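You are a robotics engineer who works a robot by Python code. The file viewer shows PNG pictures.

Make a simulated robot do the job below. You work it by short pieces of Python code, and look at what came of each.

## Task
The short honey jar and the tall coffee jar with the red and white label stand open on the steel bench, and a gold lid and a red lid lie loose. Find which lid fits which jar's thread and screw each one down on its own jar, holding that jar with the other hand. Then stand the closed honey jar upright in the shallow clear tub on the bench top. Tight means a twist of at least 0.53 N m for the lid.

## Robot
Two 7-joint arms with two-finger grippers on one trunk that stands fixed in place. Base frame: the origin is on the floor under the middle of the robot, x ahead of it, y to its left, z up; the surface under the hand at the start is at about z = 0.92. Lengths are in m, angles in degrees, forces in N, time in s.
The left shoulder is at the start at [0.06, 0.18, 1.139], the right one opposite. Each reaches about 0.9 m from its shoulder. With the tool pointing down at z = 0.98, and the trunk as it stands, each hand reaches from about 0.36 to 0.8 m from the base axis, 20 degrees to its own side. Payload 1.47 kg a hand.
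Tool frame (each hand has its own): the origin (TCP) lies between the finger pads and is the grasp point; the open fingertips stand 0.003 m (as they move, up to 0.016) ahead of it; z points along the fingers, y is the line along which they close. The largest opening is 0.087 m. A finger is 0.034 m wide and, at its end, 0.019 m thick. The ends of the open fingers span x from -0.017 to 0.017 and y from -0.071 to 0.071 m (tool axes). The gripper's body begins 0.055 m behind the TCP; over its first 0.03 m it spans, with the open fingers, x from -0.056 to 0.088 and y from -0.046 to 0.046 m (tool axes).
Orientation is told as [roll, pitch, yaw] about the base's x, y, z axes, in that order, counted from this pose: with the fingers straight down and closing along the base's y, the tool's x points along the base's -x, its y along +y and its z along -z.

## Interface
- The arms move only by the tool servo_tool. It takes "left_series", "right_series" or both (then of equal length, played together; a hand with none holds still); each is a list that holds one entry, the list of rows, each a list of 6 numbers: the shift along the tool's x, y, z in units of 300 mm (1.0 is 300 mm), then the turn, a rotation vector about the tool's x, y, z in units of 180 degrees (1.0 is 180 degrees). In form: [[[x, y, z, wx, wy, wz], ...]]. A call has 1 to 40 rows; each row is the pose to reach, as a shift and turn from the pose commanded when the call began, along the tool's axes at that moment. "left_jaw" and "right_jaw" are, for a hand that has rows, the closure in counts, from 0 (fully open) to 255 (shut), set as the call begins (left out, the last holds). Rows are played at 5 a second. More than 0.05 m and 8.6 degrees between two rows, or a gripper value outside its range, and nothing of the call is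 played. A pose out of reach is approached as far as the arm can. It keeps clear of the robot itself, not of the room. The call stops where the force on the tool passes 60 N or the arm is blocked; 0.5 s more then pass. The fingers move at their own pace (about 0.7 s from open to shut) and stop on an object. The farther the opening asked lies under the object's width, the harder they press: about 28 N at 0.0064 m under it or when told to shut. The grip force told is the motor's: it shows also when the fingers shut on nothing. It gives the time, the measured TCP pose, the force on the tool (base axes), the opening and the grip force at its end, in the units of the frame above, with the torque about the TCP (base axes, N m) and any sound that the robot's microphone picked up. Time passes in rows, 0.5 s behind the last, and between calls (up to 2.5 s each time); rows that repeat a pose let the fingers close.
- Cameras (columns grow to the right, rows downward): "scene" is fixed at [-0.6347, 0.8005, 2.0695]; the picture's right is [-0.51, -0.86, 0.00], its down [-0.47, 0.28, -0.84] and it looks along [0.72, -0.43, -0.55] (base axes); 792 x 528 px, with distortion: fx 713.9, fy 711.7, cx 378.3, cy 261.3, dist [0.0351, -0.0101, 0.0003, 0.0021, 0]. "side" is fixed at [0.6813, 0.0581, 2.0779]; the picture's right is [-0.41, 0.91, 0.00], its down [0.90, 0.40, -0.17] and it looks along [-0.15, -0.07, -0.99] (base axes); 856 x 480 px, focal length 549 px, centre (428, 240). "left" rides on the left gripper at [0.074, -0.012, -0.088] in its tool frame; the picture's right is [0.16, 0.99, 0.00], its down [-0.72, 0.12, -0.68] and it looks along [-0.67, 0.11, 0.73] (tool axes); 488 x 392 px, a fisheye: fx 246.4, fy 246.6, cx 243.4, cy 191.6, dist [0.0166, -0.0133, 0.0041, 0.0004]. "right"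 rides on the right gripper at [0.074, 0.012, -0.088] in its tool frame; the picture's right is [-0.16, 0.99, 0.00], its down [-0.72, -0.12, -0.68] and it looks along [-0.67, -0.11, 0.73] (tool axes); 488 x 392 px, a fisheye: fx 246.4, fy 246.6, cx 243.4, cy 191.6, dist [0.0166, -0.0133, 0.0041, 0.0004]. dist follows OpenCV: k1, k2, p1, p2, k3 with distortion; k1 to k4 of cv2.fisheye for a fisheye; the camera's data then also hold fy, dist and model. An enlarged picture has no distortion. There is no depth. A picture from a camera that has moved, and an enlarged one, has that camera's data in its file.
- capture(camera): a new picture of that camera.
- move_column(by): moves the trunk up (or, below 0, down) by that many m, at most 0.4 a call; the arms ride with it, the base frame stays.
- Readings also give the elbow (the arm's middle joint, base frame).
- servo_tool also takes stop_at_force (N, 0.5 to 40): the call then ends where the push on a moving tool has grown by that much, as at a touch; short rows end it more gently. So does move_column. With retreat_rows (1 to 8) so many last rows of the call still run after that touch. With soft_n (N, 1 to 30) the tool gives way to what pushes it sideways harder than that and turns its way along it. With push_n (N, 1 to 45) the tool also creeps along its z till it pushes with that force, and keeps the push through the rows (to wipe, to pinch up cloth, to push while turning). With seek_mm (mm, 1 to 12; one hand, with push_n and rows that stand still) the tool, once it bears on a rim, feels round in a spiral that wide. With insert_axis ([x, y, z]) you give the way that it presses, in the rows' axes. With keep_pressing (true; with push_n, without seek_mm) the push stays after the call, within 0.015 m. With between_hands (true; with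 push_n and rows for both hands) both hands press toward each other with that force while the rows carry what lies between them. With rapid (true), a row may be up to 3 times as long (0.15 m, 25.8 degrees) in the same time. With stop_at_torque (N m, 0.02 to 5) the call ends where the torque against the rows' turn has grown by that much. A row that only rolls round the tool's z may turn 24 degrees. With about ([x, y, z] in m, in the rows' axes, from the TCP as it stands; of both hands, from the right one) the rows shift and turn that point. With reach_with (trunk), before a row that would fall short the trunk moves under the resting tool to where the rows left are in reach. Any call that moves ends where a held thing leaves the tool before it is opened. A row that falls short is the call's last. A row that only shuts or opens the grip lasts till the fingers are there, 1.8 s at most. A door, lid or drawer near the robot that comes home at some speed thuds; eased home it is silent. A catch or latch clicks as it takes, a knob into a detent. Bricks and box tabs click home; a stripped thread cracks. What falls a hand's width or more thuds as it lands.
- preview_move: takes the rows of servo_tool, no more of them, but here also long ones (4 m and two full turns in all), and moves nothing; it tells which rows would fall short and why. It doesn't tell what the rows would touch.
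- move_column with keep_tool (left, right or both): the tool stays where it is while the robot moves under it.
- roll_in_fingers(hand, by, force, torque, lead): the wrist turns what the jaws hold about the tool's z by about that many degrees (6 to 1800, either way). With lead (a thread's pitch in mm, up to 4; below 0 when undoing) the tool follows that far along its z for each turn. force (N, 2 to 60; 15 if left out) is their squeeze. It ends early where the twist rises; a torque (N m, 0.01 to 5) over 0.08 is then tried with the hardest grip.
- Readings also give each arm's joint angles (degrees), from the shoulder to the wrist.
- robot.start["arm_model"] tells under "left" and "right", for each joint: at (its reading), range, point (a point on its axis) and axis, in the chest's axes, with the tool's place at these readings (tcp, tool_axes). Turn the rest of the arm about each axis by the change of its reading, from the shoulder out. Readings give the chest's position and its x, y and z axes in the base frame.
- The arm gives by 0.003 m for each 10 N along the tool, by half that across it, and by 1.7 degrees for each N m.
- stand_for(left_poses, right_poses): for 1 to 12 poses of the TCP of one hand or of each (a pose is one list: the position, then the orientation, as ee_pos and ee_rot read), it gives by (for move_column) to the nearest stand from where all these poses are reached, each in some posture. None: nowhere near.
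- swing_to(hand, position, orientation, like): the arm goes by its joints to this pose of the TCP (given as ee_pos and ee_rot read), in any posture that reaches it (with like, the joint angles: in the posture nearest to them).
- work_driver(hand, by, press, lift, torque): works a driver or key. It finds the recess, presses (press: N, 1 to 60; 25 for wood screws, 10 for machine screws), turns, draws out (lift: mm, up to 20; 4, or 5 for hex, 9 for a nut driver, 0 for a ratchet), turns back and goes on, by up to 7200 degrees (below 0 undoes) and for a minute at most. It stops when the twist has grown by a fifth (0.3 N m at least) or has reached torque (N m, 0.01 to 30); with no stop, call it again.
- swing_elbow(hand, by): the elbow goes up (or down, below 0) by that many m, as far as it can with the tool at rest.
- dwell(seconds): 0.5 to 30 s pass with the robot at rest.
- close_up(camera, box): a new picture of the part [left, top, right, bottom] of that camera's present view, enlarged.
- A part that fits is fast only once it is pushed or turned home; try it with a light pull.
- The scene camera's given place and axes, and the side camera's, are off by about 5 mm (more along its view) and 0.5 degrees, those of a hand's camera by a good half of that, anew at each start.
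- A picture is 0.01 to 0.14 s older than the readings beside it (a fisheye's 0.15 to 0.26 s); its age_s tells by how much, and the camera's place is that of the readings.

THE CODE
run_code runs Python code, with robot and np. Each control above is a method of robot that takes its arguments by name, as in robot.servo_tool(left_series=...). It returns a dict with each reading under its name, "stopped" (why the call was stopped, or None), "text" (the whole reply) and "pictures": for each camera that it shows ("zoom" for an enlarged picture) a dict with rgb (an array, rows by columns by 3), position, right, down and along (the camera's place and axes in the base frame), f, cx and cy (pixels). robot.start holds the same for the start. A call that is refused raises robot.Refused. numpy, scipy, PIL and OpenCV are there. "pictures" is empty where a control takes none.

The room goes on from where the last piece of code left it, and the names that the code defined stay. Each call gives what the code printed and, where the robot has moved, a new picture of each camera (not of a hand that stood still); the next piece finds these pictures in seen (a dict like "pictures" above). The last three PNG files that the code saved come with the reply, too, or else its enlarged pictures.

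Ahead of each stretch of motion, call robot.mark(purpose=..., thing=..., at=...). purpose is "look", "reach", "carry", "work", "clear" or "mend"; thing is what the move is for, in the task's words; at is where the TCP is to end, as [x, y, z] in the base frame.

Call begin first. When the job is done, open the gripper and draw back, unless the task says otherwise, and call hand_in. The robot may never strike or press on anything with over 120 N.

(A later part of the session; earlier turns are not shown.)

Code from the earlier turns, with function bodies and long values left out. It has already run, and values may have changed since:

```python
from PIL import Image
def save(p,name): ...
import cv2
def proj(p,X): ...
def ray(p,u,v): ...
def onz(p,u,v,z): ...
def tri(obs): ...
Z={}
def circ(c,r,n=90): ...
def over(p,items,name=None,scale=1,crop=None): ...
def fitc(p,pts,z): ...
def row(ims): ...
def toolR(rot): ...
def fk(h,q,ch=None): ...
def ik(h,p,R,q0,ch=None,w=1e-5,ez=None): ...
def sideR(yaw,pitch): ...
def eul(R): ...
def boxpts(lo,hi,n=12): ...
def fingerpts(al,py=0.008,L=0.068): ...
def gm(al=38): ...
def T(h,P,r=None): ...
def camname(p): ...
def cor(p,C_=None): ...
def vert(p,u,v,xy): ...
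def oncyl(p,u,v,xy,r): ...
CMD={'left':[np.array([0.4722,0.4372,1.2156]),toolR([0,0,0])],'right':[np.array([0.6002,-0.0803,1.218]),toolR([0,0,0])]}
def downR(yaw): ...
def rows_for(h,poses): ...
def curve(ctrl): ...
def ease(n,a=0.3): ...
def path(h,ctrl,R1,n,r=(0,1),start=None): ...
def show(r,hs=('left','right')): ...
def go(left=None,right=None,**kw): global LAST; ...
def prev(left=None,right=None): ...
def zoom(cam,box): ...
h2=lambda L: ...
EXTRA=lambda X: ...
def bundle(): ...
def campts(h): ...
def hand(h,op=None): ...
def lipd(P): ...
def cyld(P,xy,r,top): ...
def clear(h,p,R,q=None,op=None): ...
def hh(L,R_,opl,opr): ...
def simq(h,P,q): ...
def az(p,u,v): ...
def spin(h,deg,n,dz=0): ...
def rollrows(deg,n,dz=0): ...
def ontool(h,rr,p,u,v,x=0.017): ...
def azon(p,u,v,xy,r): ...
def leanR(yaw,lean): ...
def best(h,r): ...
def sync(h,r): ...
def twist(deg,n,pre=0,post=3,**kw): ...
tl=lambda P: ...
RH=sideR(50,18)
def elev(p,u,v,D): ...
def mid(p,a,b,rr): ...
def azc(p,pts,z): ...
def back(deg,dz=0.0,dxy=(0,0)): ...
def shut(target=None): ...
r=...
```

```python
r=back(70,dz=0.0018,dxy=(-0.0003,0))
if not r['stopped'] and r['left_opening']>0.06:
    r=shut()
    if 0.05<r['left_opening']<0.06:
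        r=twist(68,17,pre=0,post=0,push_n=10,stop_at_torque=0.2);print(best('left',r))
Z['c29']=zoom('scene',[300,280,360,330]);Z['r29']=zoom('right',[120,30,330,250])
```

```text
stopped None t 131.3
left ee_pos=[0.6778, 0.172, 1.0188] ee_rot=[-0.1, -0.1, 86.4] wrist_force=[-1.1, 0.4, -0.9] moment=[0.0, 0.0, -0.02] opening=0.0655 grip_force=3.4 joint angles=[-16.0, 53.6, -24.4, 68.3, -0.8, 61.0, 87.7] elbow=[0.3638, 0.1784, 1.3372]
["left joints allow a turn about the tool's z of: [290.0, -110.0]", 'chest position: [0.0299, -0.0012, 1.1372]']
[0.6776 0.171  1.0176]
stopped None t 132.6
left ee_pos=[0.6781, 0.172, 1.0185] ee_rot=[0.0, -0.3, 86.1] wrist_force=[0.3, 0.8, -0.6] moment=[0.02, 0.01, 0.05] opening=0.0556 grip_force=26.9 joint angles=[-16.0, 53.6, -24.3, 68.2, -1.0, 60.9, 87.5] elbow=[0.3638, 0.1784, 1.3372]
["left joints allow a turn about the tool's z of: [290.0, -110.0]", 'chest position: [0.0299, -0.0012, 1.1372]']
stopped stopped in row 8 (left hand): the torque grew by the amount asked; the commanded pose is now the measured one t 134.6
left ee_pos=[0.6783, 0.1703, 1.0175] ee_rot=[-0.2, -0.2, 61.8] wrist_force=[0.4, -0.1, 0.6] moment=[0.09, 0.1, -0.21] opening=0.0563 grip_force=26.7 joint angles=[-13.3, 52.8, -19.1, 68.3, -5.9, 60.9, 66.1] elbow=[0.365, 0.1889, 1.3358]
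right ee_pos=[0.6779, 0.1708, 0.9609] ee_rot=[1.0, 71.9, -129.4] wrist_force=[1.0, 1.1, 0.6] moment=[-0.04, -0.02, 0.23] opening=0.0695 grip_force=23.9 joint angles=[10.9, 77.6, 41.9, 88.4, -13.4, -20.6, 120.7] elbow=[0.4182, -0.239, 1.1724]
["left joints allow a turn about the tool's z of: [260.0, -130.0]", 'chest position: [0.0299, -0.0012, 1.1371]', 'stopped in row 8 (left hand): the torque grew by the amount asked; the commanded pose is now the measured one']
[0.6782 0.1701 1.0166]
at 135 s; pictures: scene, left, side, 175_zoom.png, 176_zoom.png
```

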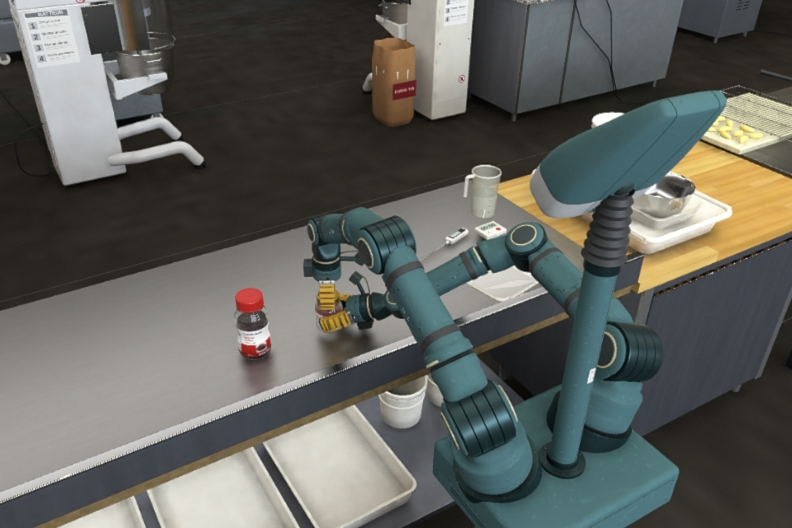

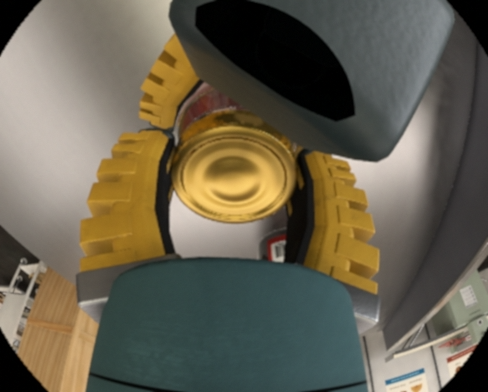

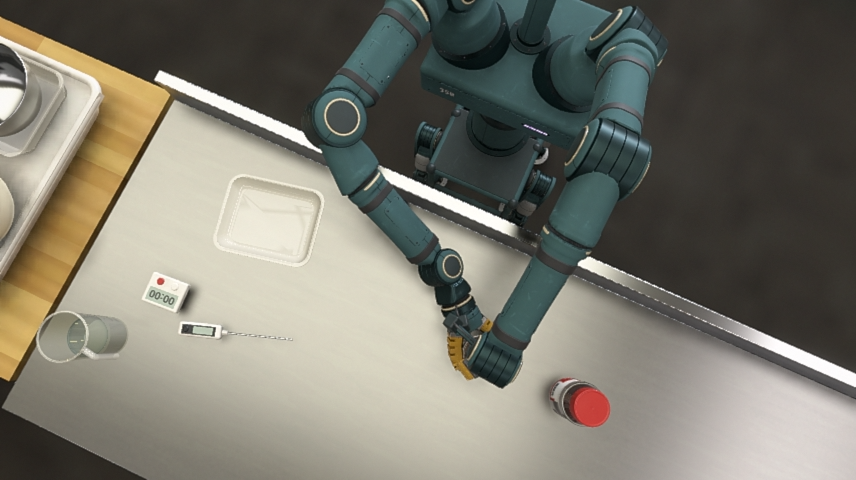

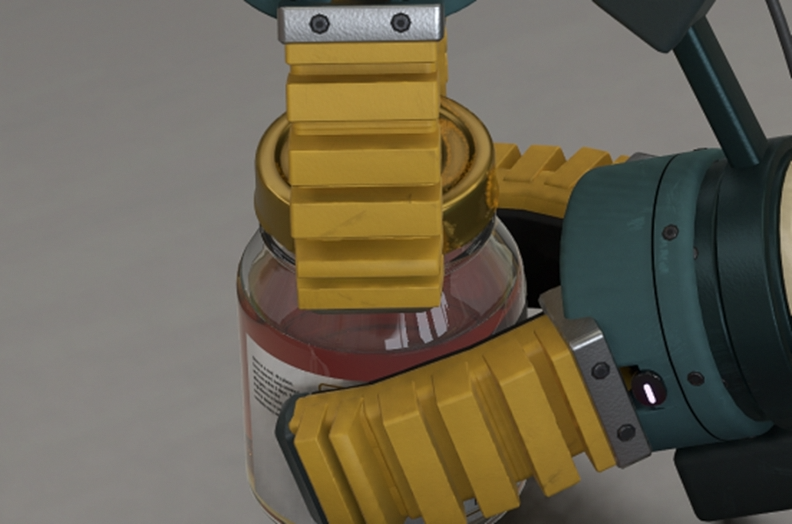

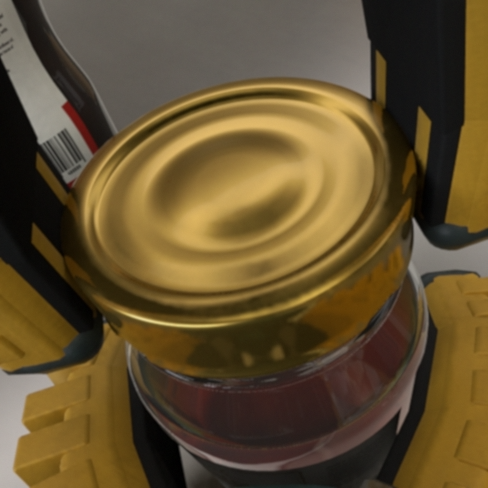

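```python
r=twist(10,6,pre=2,post=3,push_n=20,stop_at_torque=1.05);print(best('left',r))
Z['c30']=zoom('scene',[290,265,380,340]);
```

```text
stopped None t 137.0
left ee_pos=[0.6788, 0.1699, 1.0146] ee_rot=[-0.5, -0.5, 52.7] wrist_force=[-3.5, -0.9, 18.6] moment=[-0.01, 0.1, 0.23] opening=0.0582 grip_force=24.9 joint angles=[-12.2, 52.8, -17.0, 68.5, -7.7, 60.2, 58.1] elbow=[0.3653, 0.1931, 1.3389]
right ee_pos=[0.6777, 0.1705, 0.9611] ee_rot=[0.1, 72.0, -131.0] wrist_force=[3.3, -0.5, -0.2] moment=[0.03, 0.13, -0.27] opening=0.0693 grip_force=24.4 joint angles=[10.5, 77.6, 41.5, 88.4, -12.5, -21.5, 120.9] elbow=[0.4219, -0.2346, 1.1706]
["left joints allow a turn about the tool's z of: [250.0, -140.0]", 'chest position: [0.0299, -0.0003, 1.1383]']
[0.6789 0.1695 1.0138]
at 137 s; pictures: scene, left, side, 179_zoom.png
```

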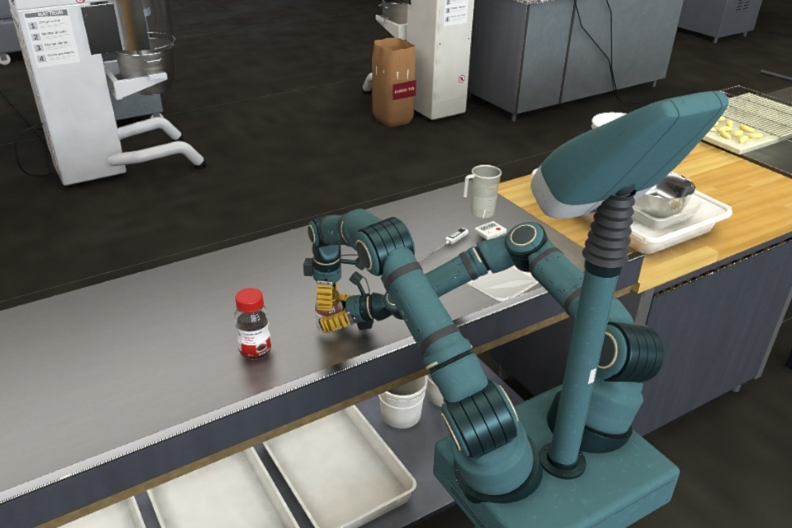

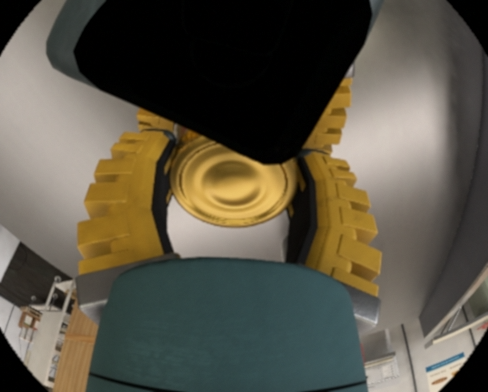

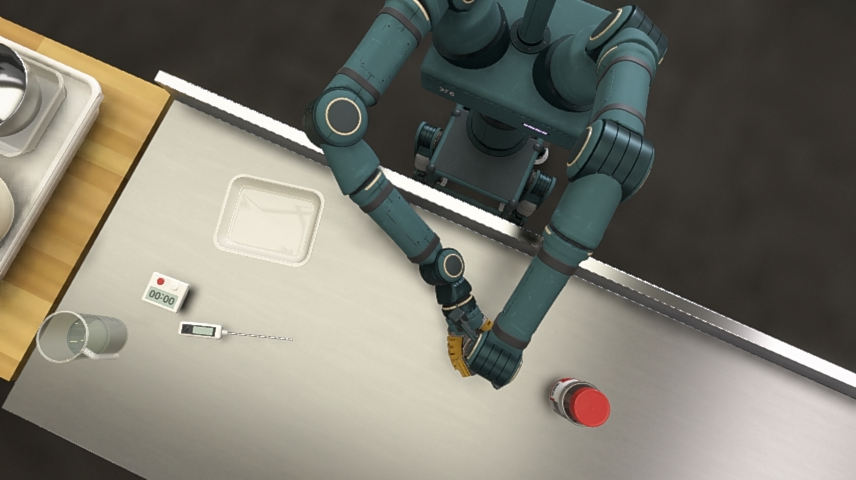

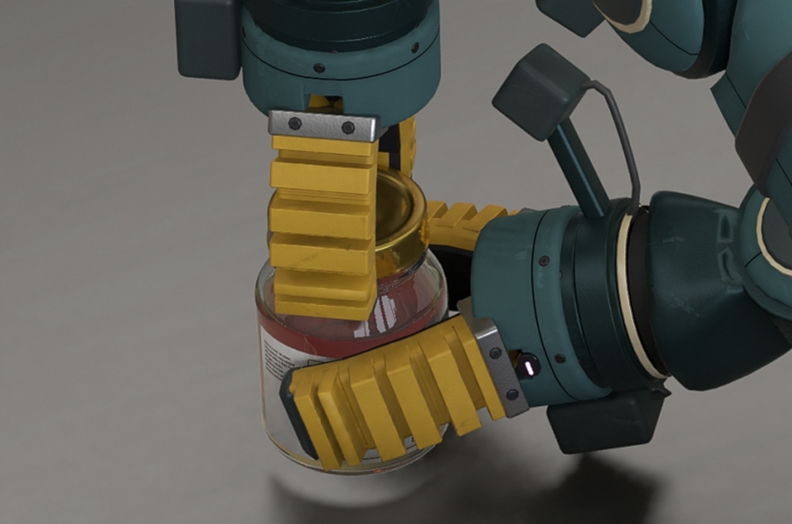

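```python
Z['r30']=zoom('right',[120,30,330,250]);Z['c31']=zoom('scene',[300,280,360,330])
Image.fromarray(cv2.resize(row([Z['r29']['rgb'],Z['r30']['rgb']]).astype(np.uint8),None,fx=2,fy=2,interpolation=cv2.INTER_CUBIC)).save('a.png')
Image.fromarray(cv2.resize(row([Z[k]['rgb'][60:524,210:560] for k in('c29','c31')]).astype(np.uint8),None,fx=2,fy=2,interpolation=cv2.INTER_CUBIC)).save('b.png')
sync('right',r);print([(y,hh((CMD['left'][0],downR(y)),CMD['right'],0.06,0.069)) for y in range(10,91,10)])
```

```text
[(10, (0.006, 'fing', 'body')), (20, (0.009, 'fing', 'fing')), (30, (0.011, 'fing', 'fing')), (40, (0.013, 'fing', 'fing')), (50, (0.015, 'fing', 'fing')), (60, (0.013, 'fing', 'fing')), (70, (0.01, 'fing', 'fing')), (80, (0.009, 'fing', 'fing')), (90, (0.004, 'fing', 'body'))]
at 137 s; pictures: a.png, b.png
```

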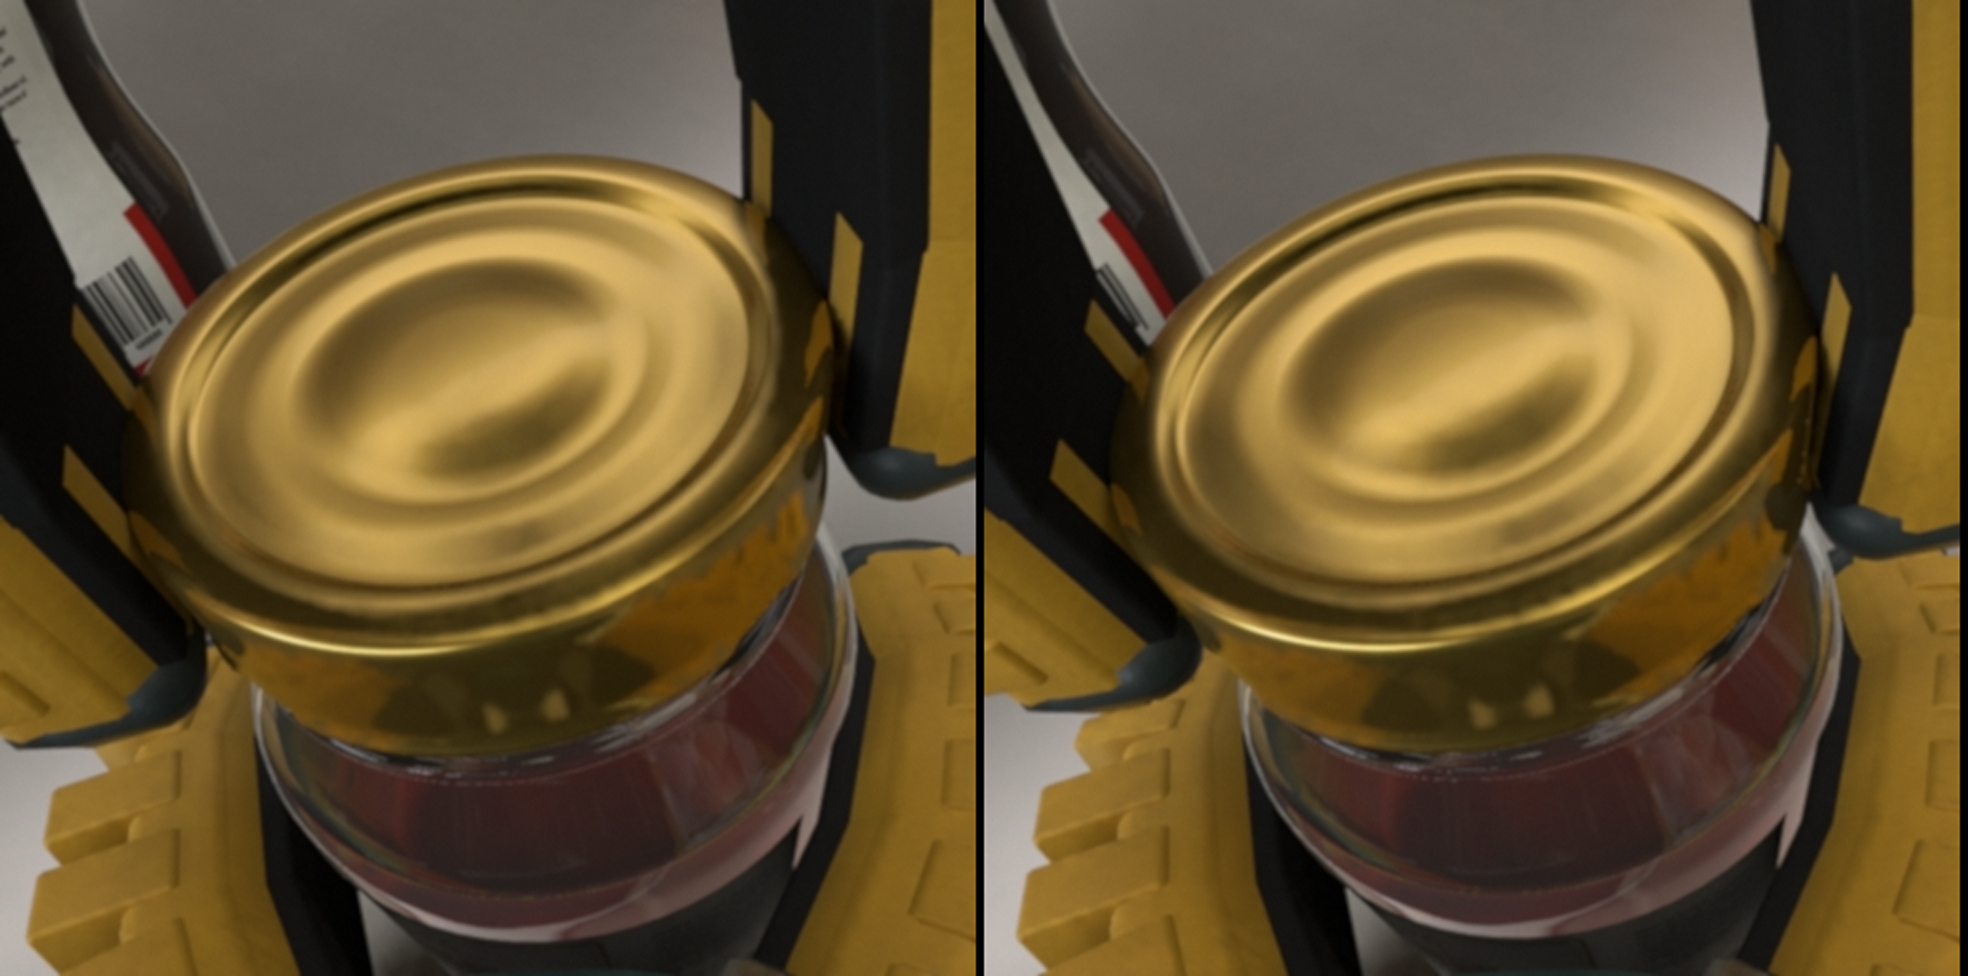

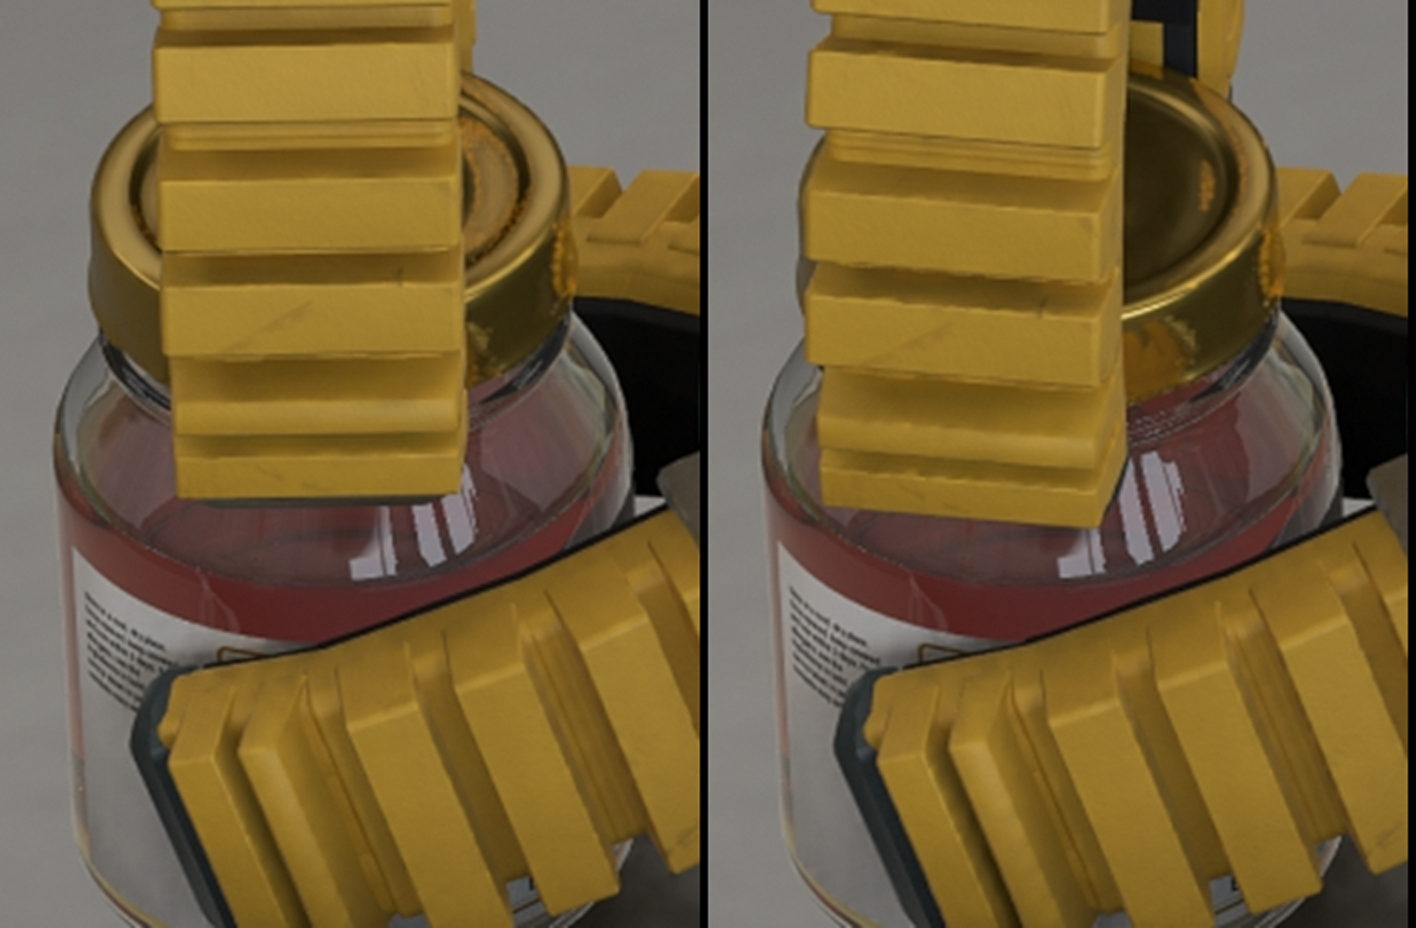

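```python
r=twist(16,7,pre=0,post=3,push_n=14,stop_at_torque=0.6);print(best('left',r))
Z['r32']=zoom('right',[120,30,330,250]);Z['c32']=zoom('scene',[300,280,360,330])
Image.fromarray(cv2.resize(row([Z['r32']['rgb'],Z['c32']['rgb'][36:524,210:560]]).astype(np.uint8),None,fx=2,fy=2,interpolation=cv2.INTER_CUBIC)).save('a.png')
```

```text
stopped None t 140.0
left ee_pos=[0.6807, 0.1719, 1.0131] ee_rot=[-0.2, -0.6, 36.7] wrist_force=[1.8, 3.0, 14.6] moment=[0.07, 0.02, 0.37] opening=0.0577 grip_force=25.5 joint angles=[-10.0, 52.7, -13.5, 67.7, -10.9, 60.9, 43.8] elbow=[0.3684, 0.2034, 1.334]
right ee_pos=[0.6756, 0.1675, 0.9609] ee_rot=[0.9, 71.9, -130.4] wrist_force=[-5.5, -4.6, -0.2] moment=[0.01, 0.03, -0.34] opening=0.0634 grip_force=25.3 joint angles=[10.7, 77.3, 41.4, 89.0, -12.4, -22.0, 120.7] elbow=[0.4195, -0.2389, 1.1714]
["left joints allow a turn about the tool's z of: [240.0, -160.0]", 'chest position: [0.0299, -0.0003, 1.1383]']
[0.681  0.1721 1.0131]
at 140 s; pictures: scene, right, left, side, a.png
```

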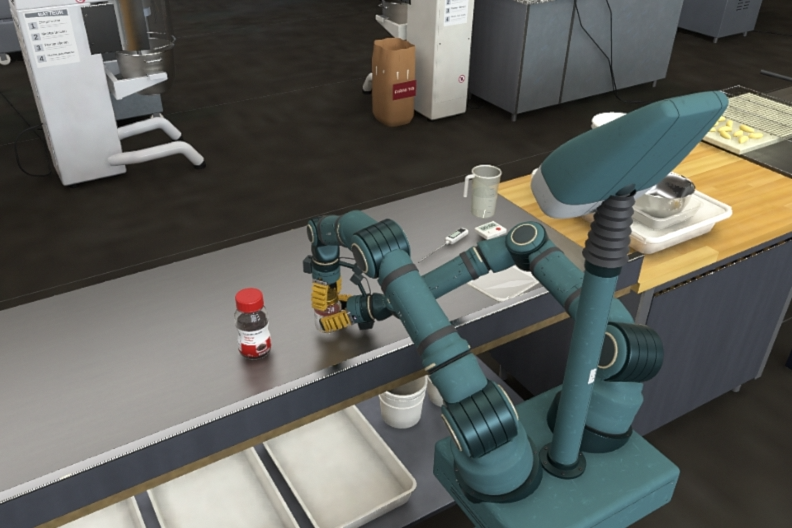

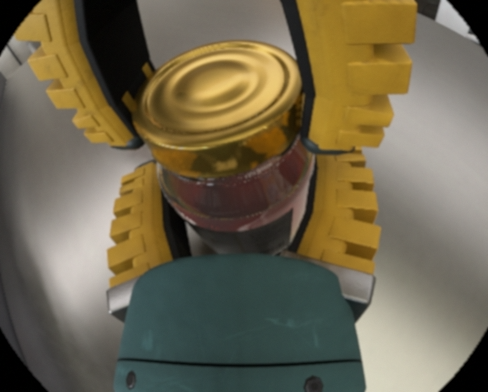

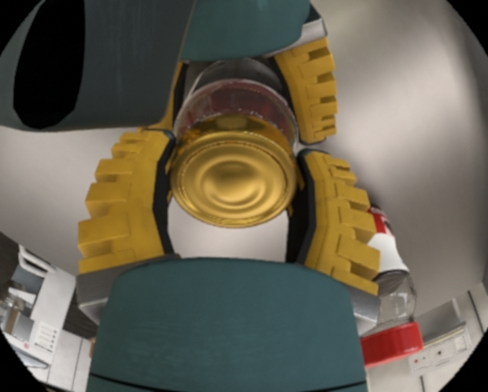

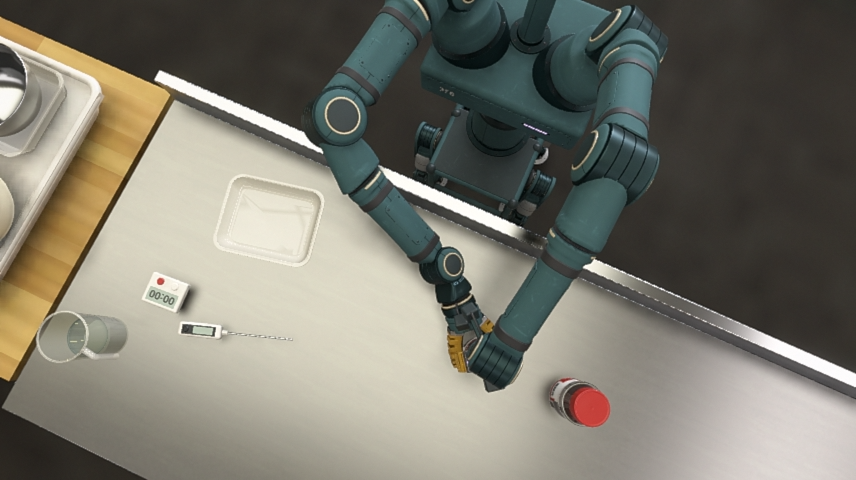

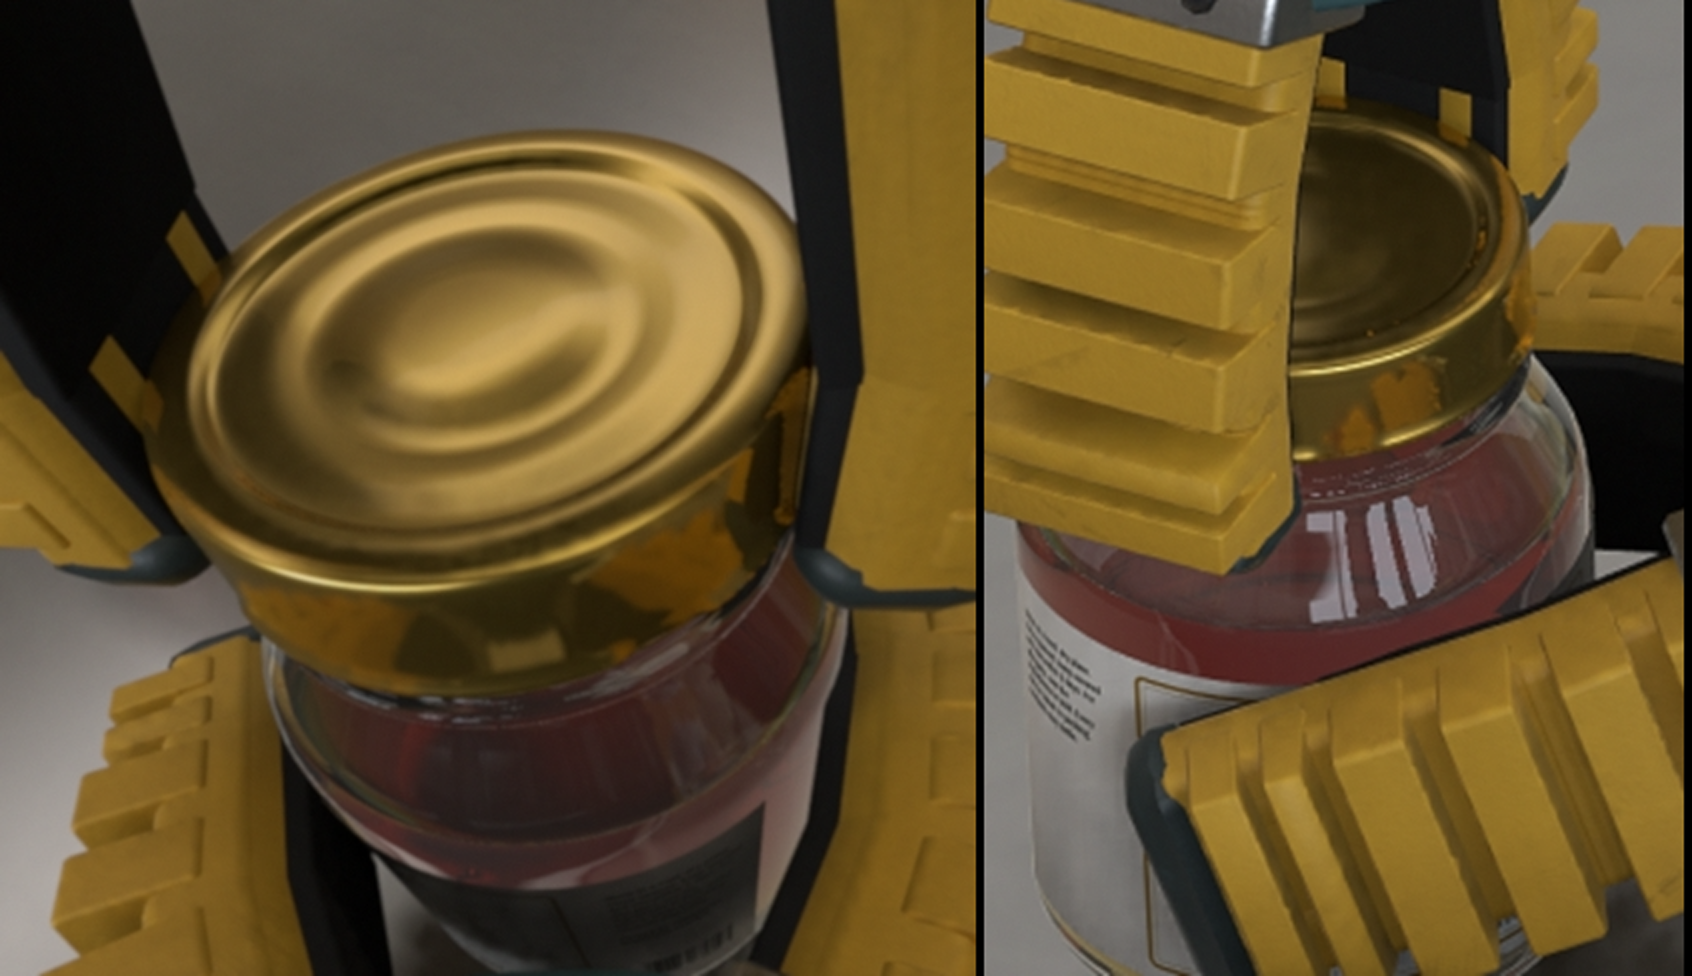

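```python
R32=r
sync('right',r);sync('left',r);print(CMD['right'][0])
Hn=CMD['left'][0][:2]-[0.0003,0.0004]
pN=np.r_[Hn,0.9605]+0.003*RH[:,2]
print(clear('right',pN,RH)['bench'],[(y,hh((np.r_[Hn,1.013],downR(y)),(pN,RH),0.06,0.074)) for y in range(20,81,10)])
CMD['right']=[CMD['right'][0]+[0.0017,0.0014,0],RH]
robot.mark(purpose='mend',thing='honey jar',at=[float(v) for v in pN])
pl=(CMD['left'][0]+[0,0,0.003],CMD['left'][1]);pr=tuple(CMD['right'])
r=go(left=[pl]*6,right=[pr]*3+path('right',[pN],RH,3),right_jaw=15)
print(best('left',r),best('right',r),pN)
if not r['stopped']:
    tgt=np.r_[best('left',r)[:2],0.9605]+0.003*RH[:,2];e=tgt-best('right',r);print(e)
    r=go(right=[(pN+e,RH)]*(3 if np.linalg.norm(e)>0 else 1),right_jaw=255)
R33=r;print(best('left',r),best('right',r))
Z['r33']=zoom('right',[80,20,400,300]);Z['c33']=zoom('scene',[290,265,380,340]);Z['s33']=zoom('side',[420,300,562,395])
```

```text
[0.6766 0.1675 0.9604]
0.008 [(20, (0.008, 'fing', 'fing')), (30, (0.01, 'fing', 'fing')), (40, (0.012, 'fing', 'fing')), (50, (0.014, 'body', 'cam')), (60, (0.012, 'fing', 'fing')), (70, (0.01, 'fing', 'fing')), (80, (0.008, 'fing', 'fing'))]
stopped None t 142.6
left ee_pos=[0.6802, 0.1714, 1.014] ee_rot=[-0.3, -0.7, 36.0] wrist_force=[0.8, 1.1, 9.4] moment=[0.0, 0.1, -0.06] opening=0.0572 grip_force=25.7 joint angles=[-10.1, 52.5, -13.4, 68.2, -11.0, 60.7, 43.2] elbow=[0.3663, 0.2037, 1.3334]
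right ee_pos=[0.6816, 0.1766, 0.9605] ee_rot=[1.1, 72.0, -129.7] wrist_force=[-0.4, -0.5, -0.1] moment=[-0.01, 0.02, -0.03] opening=0.0822 grip_force=0.6 joint angles=[9.9, 78.2, 41.8, 87.0, -12.7, -20.7, 120.5] elbow=[0.4181, -0.2295, 1.1689]
["left joints allow a turn about the tool's z of: [240.0, -160.0]", "right joints allow a turn about the tool's z of: [160.0, -360.0]", 'chest position: [0.029, 0.0, 1.1381]']
[0.6795 0.1714 1.0133] [0.6813 0.1762 0.9606] [0.6826 0.1739 0.9596]
[ 0.     -0.0026 -0.0011]
stopped None t 143.8
left ee_pos=[0.68, 0.1712, 1.0145] ee_rot=[-0.3, -0.7, 36.0] wrist_force=[-0.4, 0.7, 10.2] moment=[0.02, 0.08, -0.02] opening=0.0572 grip_force=25.9 joint angles=[-10.2, 52.4, -13.4, 68.2, -11.0, 60.6, 43.3] elbow=[0.366, 0.2022, 1.3351]
right ee_pos=[0.6825, 0.1728, 0.9584] ee_rot=[1.0, 72.0, -129.7] wrist_force=[-0.6, 1.7, -0.1] moment=[0.01, 0.0, -0.03] opening=0.0695 grip_force=25.0 joint angles=[10.6, 78.5, 42.1, 87.2, -13.2, -20.5, 120.4] elbow=[0.4204, -0.2337, 1.1678]
["right joints allow a turn about the tool's z of: [160.0, -360.0]", 'chest position: [0.0289, 0.0, 1.1381]']
[0.6797 0.1709 1.0142] [0.6815 0.1727 0.9581]
at 144 s; pictures: scene, right, side, 189_zoom.png, 190_zoom.png, 191_zoom.png
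```

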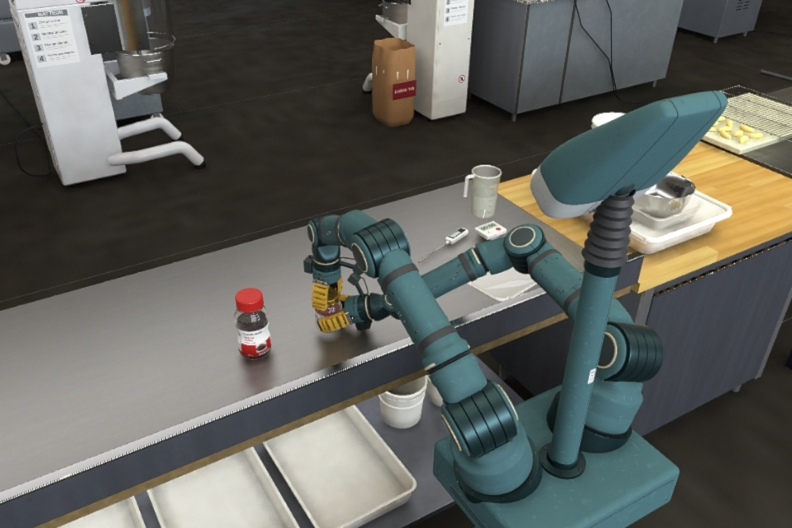

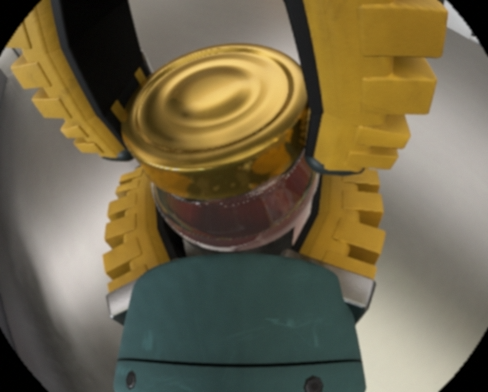

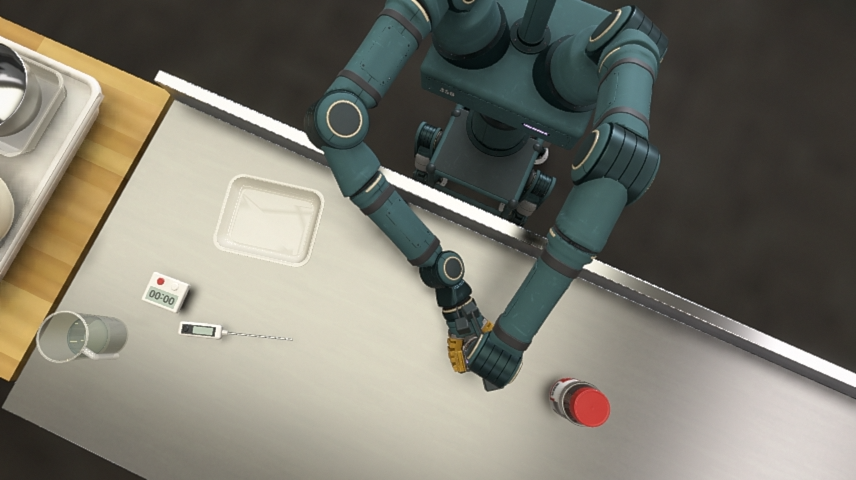

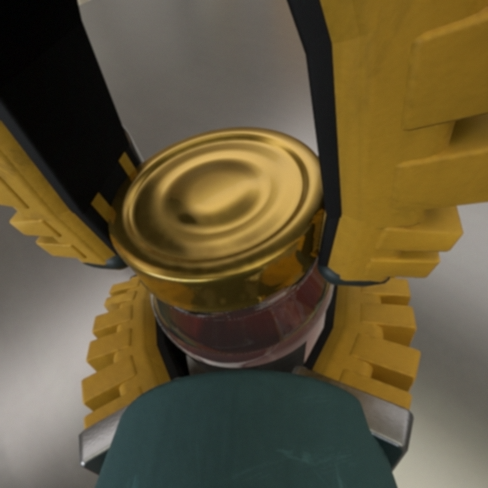

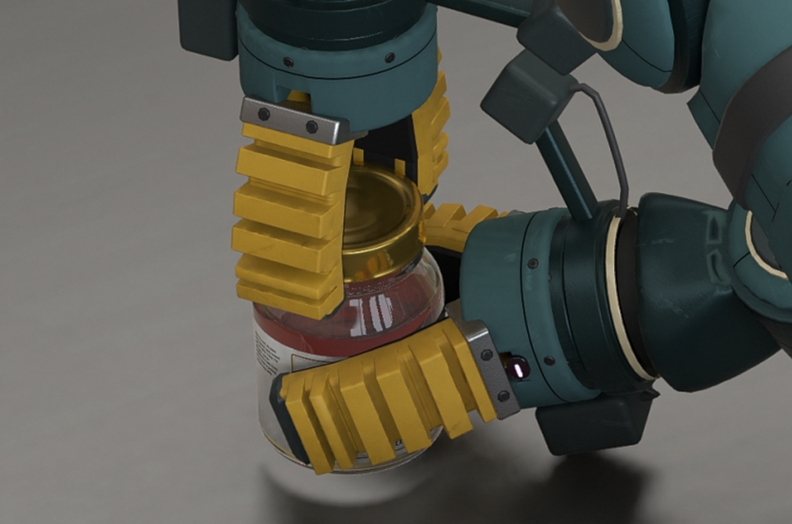

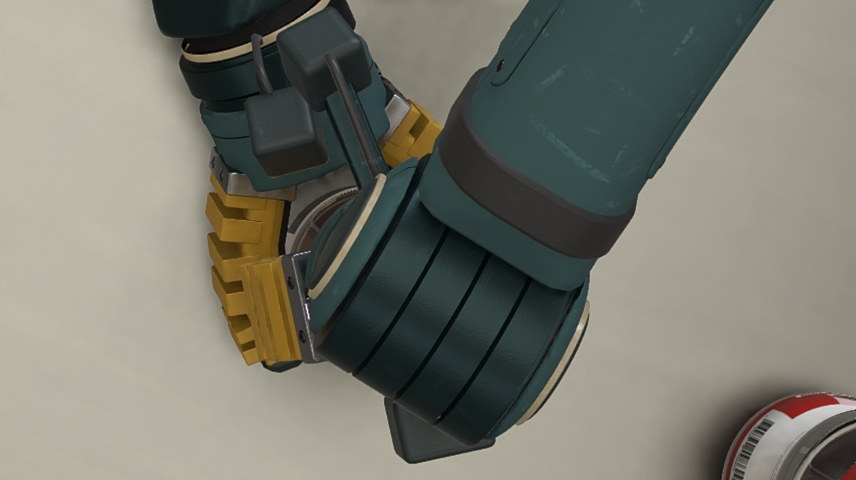

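```python
robot.mark(purpose='work',thing='gold lid on the honey jar',at=[0.680,0.171,1.016])
d=[float(v) for v in CMD['left'][1].T@np.array([0.0003,0.0002,0.0075])/0.3]
r=robot.servo_tool(left_series=[[[v*0.4 for v in d]+[0,0,0]]*2+[d+[0,0,-a/180] for a in (8,20,29)]],left_jaw=66);show(r,('left',));sync('left',r);print(best('left',r))
if not r['stopped'] and r['left_opening']>0.06:
    r=shut(np.array([0.6798,0.1710,1.0185]));print(best('left',r))
    Z['c34']=zoom('scene',[300,280,360,330]);m0=r['left_moment'][2]
    if 0.05<r['left_opening']<0.06:
        r=twist(15,7,pre=4,post=0,push_n=28,stop_at_torque=float(0.66-m0));print(best('left',r),best('right',r))
R35=r
Z['r35']=zoom('right',[120,30,330,250]);Z['c35']=zoom('scene',[300,280,360,330])
Image.fromarray(cv2.resize(row([Z['r35']['rgb'],Z['c34']['rgb'][36:524,210:540],Z['c35']['rgb'][36:524,210:540]]).astype(np.uint8),None,fx=1.7,fy=1.7,interpolation=cv2.INTER_CUBIC)).save('a.png')
```

```text
stopped None t 145.2
left ee_pos=[0.6797, 0.1723, 1.0172] ee_rot=[-0.3, -0.5, 65.1] wrist_force=[0.9, -0.5, 0.2] moment=[-0.01, -0.02, 0.02] opening=0.0656 grip_force=3.2 joint angles=[-13.7, 53.2, -20.0, 67.8, -5.1, 60.9, 68.9] elbow=[0.3666, 0.1876, 1.3375]
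["left joints allow a turn about the tool's z of: [270.0, -130.0]", 'chest position: [0.0303, 0.0, 1.1389]']
[0.6802 0.1717 1.0173]
stopped None t 146.4
left ee_pos=[0.679, 0.1711, 1.0172] ee_rot=[-0.3, -0.4, 65.2] wrist_force=[1.4, -0.6, -0.4] moment=[0.01, -0.02, 0.03] opening=0.0542 grip_force=28.2 joint angles=[-13.9, 52.9, -20.0, 68.1, -5.1, 60.9, 69.0] elbow=[0.3656, 0.1881, 1.3388]
["left joints allow a turn about the tool's z of: [270.0, -130.0]", 'chest position: [0.0302, 0.0, 1.1389]']
[0.6793 0.1705 1.0183]
stopped stopped in row 11 (left hand): the torque grew by the amount asked; the commanded pose is now the measured one t 149.9
left ee_pos=[0.6798, 0.1712, 1.0042] ee_rot=[-0.4, -0.4, 52.0] wrist_force=[0.4, 1.0, 1.8] moment=[-0.01, 0.08, 0.1] opening=0.0588 grip_force=24.7 joint angles=[-11.8, 53.7, -17.1, 68.3, -7.6, 59.3, 57.3] elbow=[0.3701, 0.1953, 1.3329]
right ee_pos=[0.682, 0.174, 0.9586] ee_rot=[1.0, 72.0, -130.7] wrist_force=[0.6, -0.2, -0.1] moment=[0.05, 0.01, -0.03] opening=0.0695 grip_force=24.9 joint angles=[10.1, 78.3, 41.6, 87.3, -12.3, -21.6, 120.3] elbow=[0.4189, -0.2314, 1.1683]
["left joints allow a turn about the tool's z of: [250.0, -140.0]", 'chest position: [0.0298, -0.0001, 1.1388]', 'stopped in row 11 (left hand): the torque grew by the amount asked; the commanded pose is now the measured one']
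[0.6804 0.1711 1.0042] [0.6821 0.1733 0.9586]
at 150 s; pictures: scene, left, side, a.png
```

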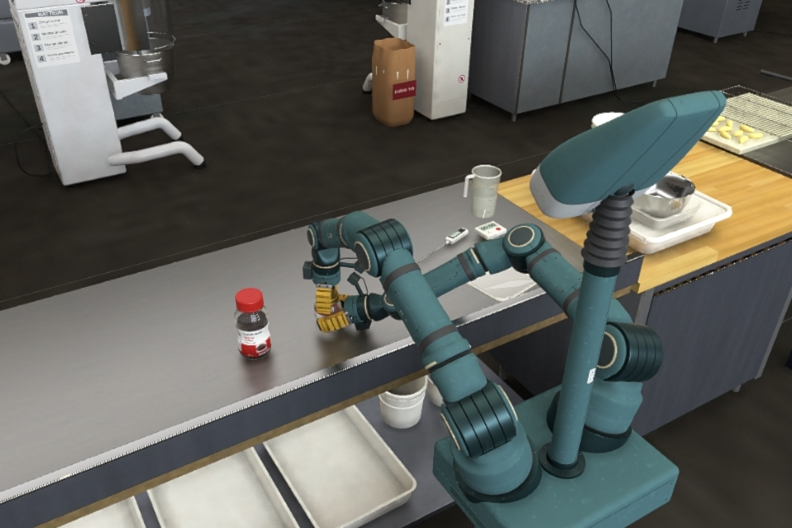

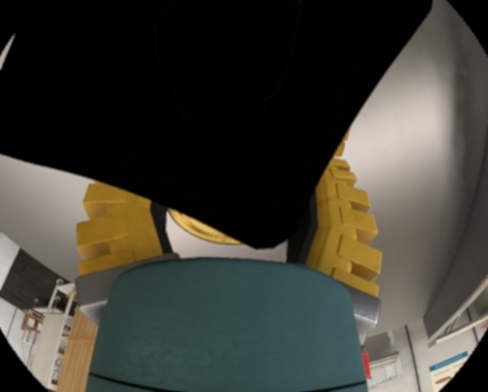

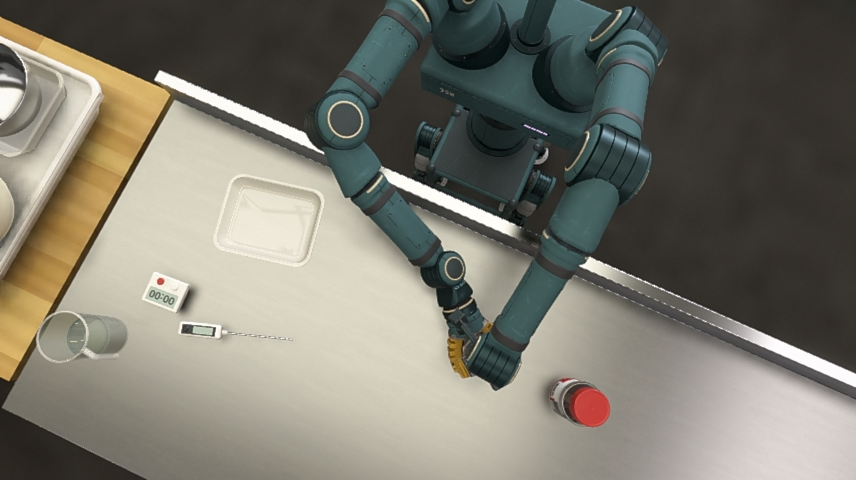

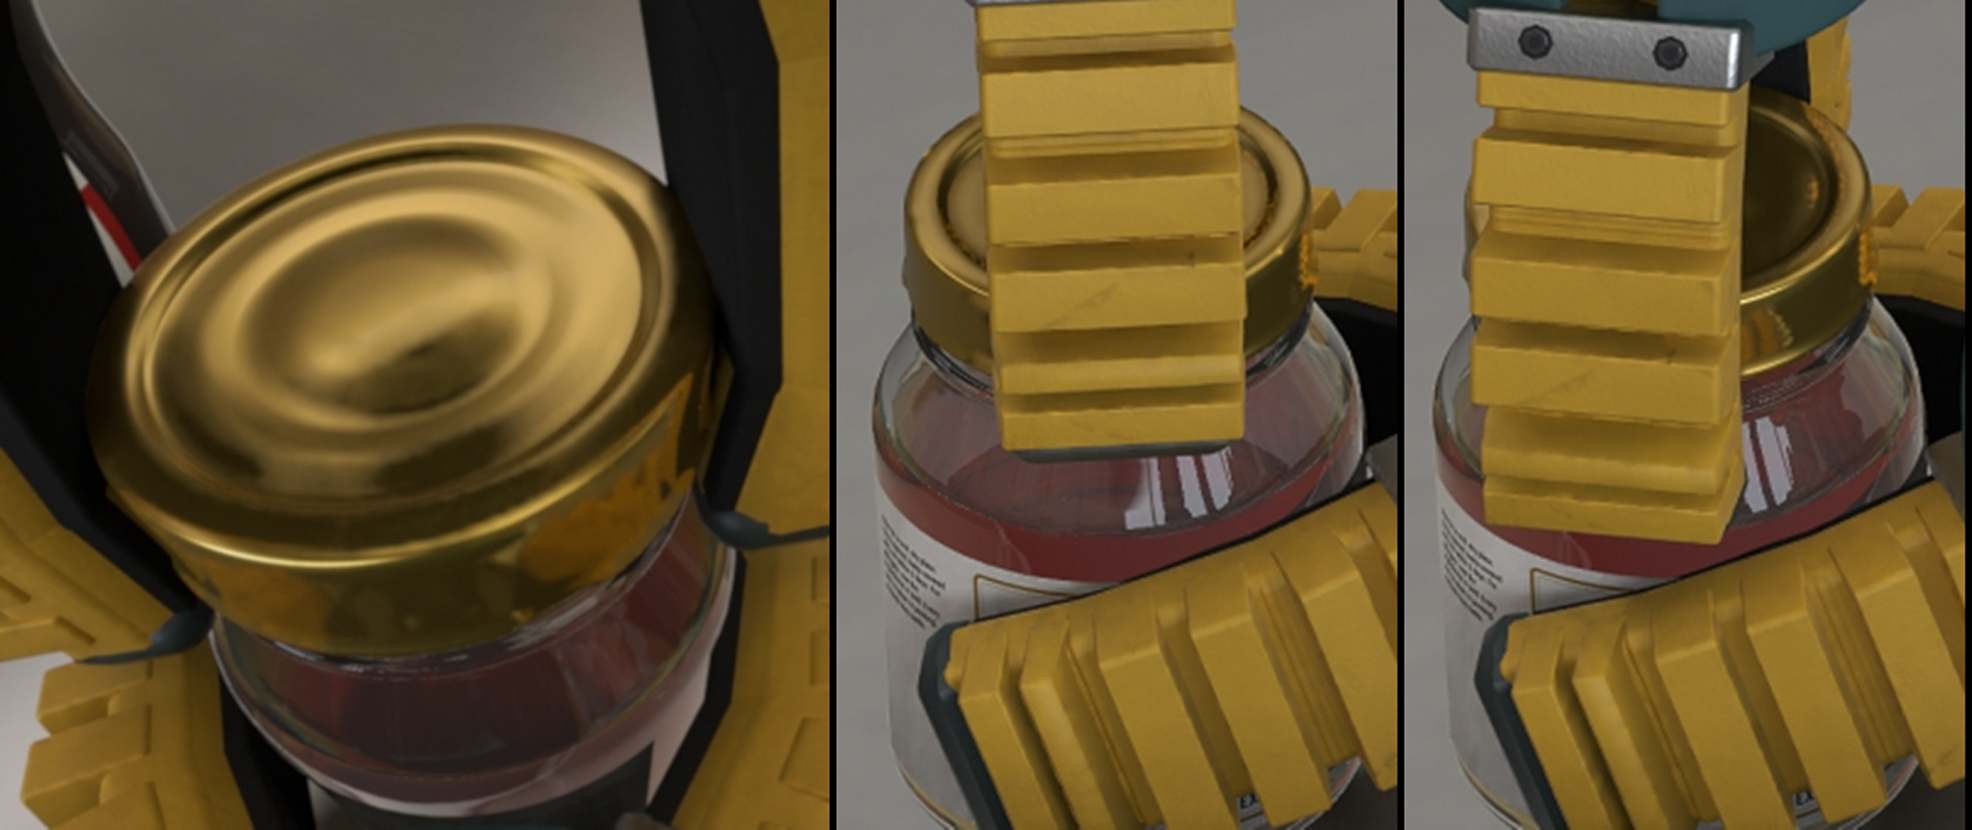

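```python
sync('left',R35);sync('right',R35);print(hh(CMD['left'],CMD['right'],0.06,0.0695))
robot.mark(purpose='mend',thing='gold lid on the honey jar',at=[0.680,0.171,1.017])
d=[float(v) for v in CMD['left'][1].T@np.array([0.0,0.0,0.013])/0.3]
r=robot.servo_tool(left_series=[[[0.]*6]*2+[[v*0.6 for v in d]+[0,0,0],d+[0,0,-5/180],d+[0,0,-12/180]]],left_jaw=66);show(r,('left',));sync('left',r);print(best('left',r))
if not r['stopped'] and r['left_opening']>0.06:
    r=shut(np.array([0.6804,0.1712,1.0172]));print(best('left',r))
    Z['c36']=zoom('scene',[300,280,360,330]);m0=r['left_moment'][2]
    if 0.05<r['left_opening']<0.06:
        robot.mark(purpose='work',thing='gold lid on the honey jar',at=[0.680,0.171,1.016])
        r=twist(9,5,pre=2,post=0,push_n=12,stop_at_torque=float(0.72-m0));print(best('left',r),best('right',r))
R37=r
Z['r37']=zoom('right',[120,30,330,250]);Z['c37']=zoom('scene',[300,280,360,330])
Image.fromarray(cv2.resize(row([Z['r37']['rgb'],Z['c36']['rgb'][36:524,210:540],Z['c37']['rgb'][36:524,210:540]]).astype(np.uint8),None,fx=1.7,fy=1.7,interpolation=cv2.INTER_CUBIC)).save('a.png')
```

```text
(0.006, 'fing', 'fing')
stopped None t 151.8
left ee_pos=[0.68, 0.1706, 1.014] ee_rot=[-0.5, -0.5, 64.0] wrist_force=[0.4, -0.2, 0.1] moment=[0.01, 0.01, -0.02] opening=0.0661 grip_force=2.8 joint angles=[-13.6, 53.2, -19.8, 68.1, -5.2, 60.3, 67.9] elbow=[0.366, 0.1856, 1.3372]
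["left joints allow a turn about the tool's z of: [270.0, -130.0]", 'chest position: [0.03, 0.0, 1.1389]']
[0.6803 0.1706 1.0147]
stopped None t 152.9
left ee_pos=[0.6804, 0.171, 1.0165] ee_rot=[-0.4, -0.4, 64.0] wrist_force=[0.6, -0.6, 0.0] moment=[-0.03, 0.01, -0.03] opening=0.0551 grip_force=27.0 joint angles=[-13.7, 53.1, -19.9, 68.0, -5.1, 60.6, 67.9] elbow=[0.3651, 0.187, 1.3391]
["left joints allow a turn about the tool's z of: [270.0, -130.0]", 'chest position: [0.0302, 0.0, 1.1389]']
[0.6805 0.1708 1.0169]
stopped None t 155.4
left ee_pos=[0.6806, 0.1711, 1.0141] ee_rot=[-0.9, -0.6, 56.6] wrist_force=[-0.5, 0.1, 11.5] moment=[-0.01, 0.11, 0.64] opening=0.0571 grip_force=25.8 joint angles=[-12.7, 53.0, -18.2, 68.2, -6.6, 59.9, 61.3] elbow=[0.3653, 0.1914, 1.338]
right ee_pos=[0.6819, 0.1735, 0.9585] ee_rot=[0.8, 72.0, -131.6] wrist_force=[1.8, 1.0, 2.2] moment=[-0.04, 0.07, -0.51] opening=0.0695 grip_force=24.9 joint angles=[9.7, 78.1, 41.1, 87.5, -11.3, -22.8, 120.3] elbow=[0.4207, -0.2324, 1.1746]
["left joints allow a turn about the tool's z of: [260.0, -140.0]", 'chest position: [0.0292, -0.0014, 1.1391]']
[0.6807 0.1702 1.0143] [0.6822 0.1721 0.9584]
at 155 s; pictures: scene, left, side, a.png
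```

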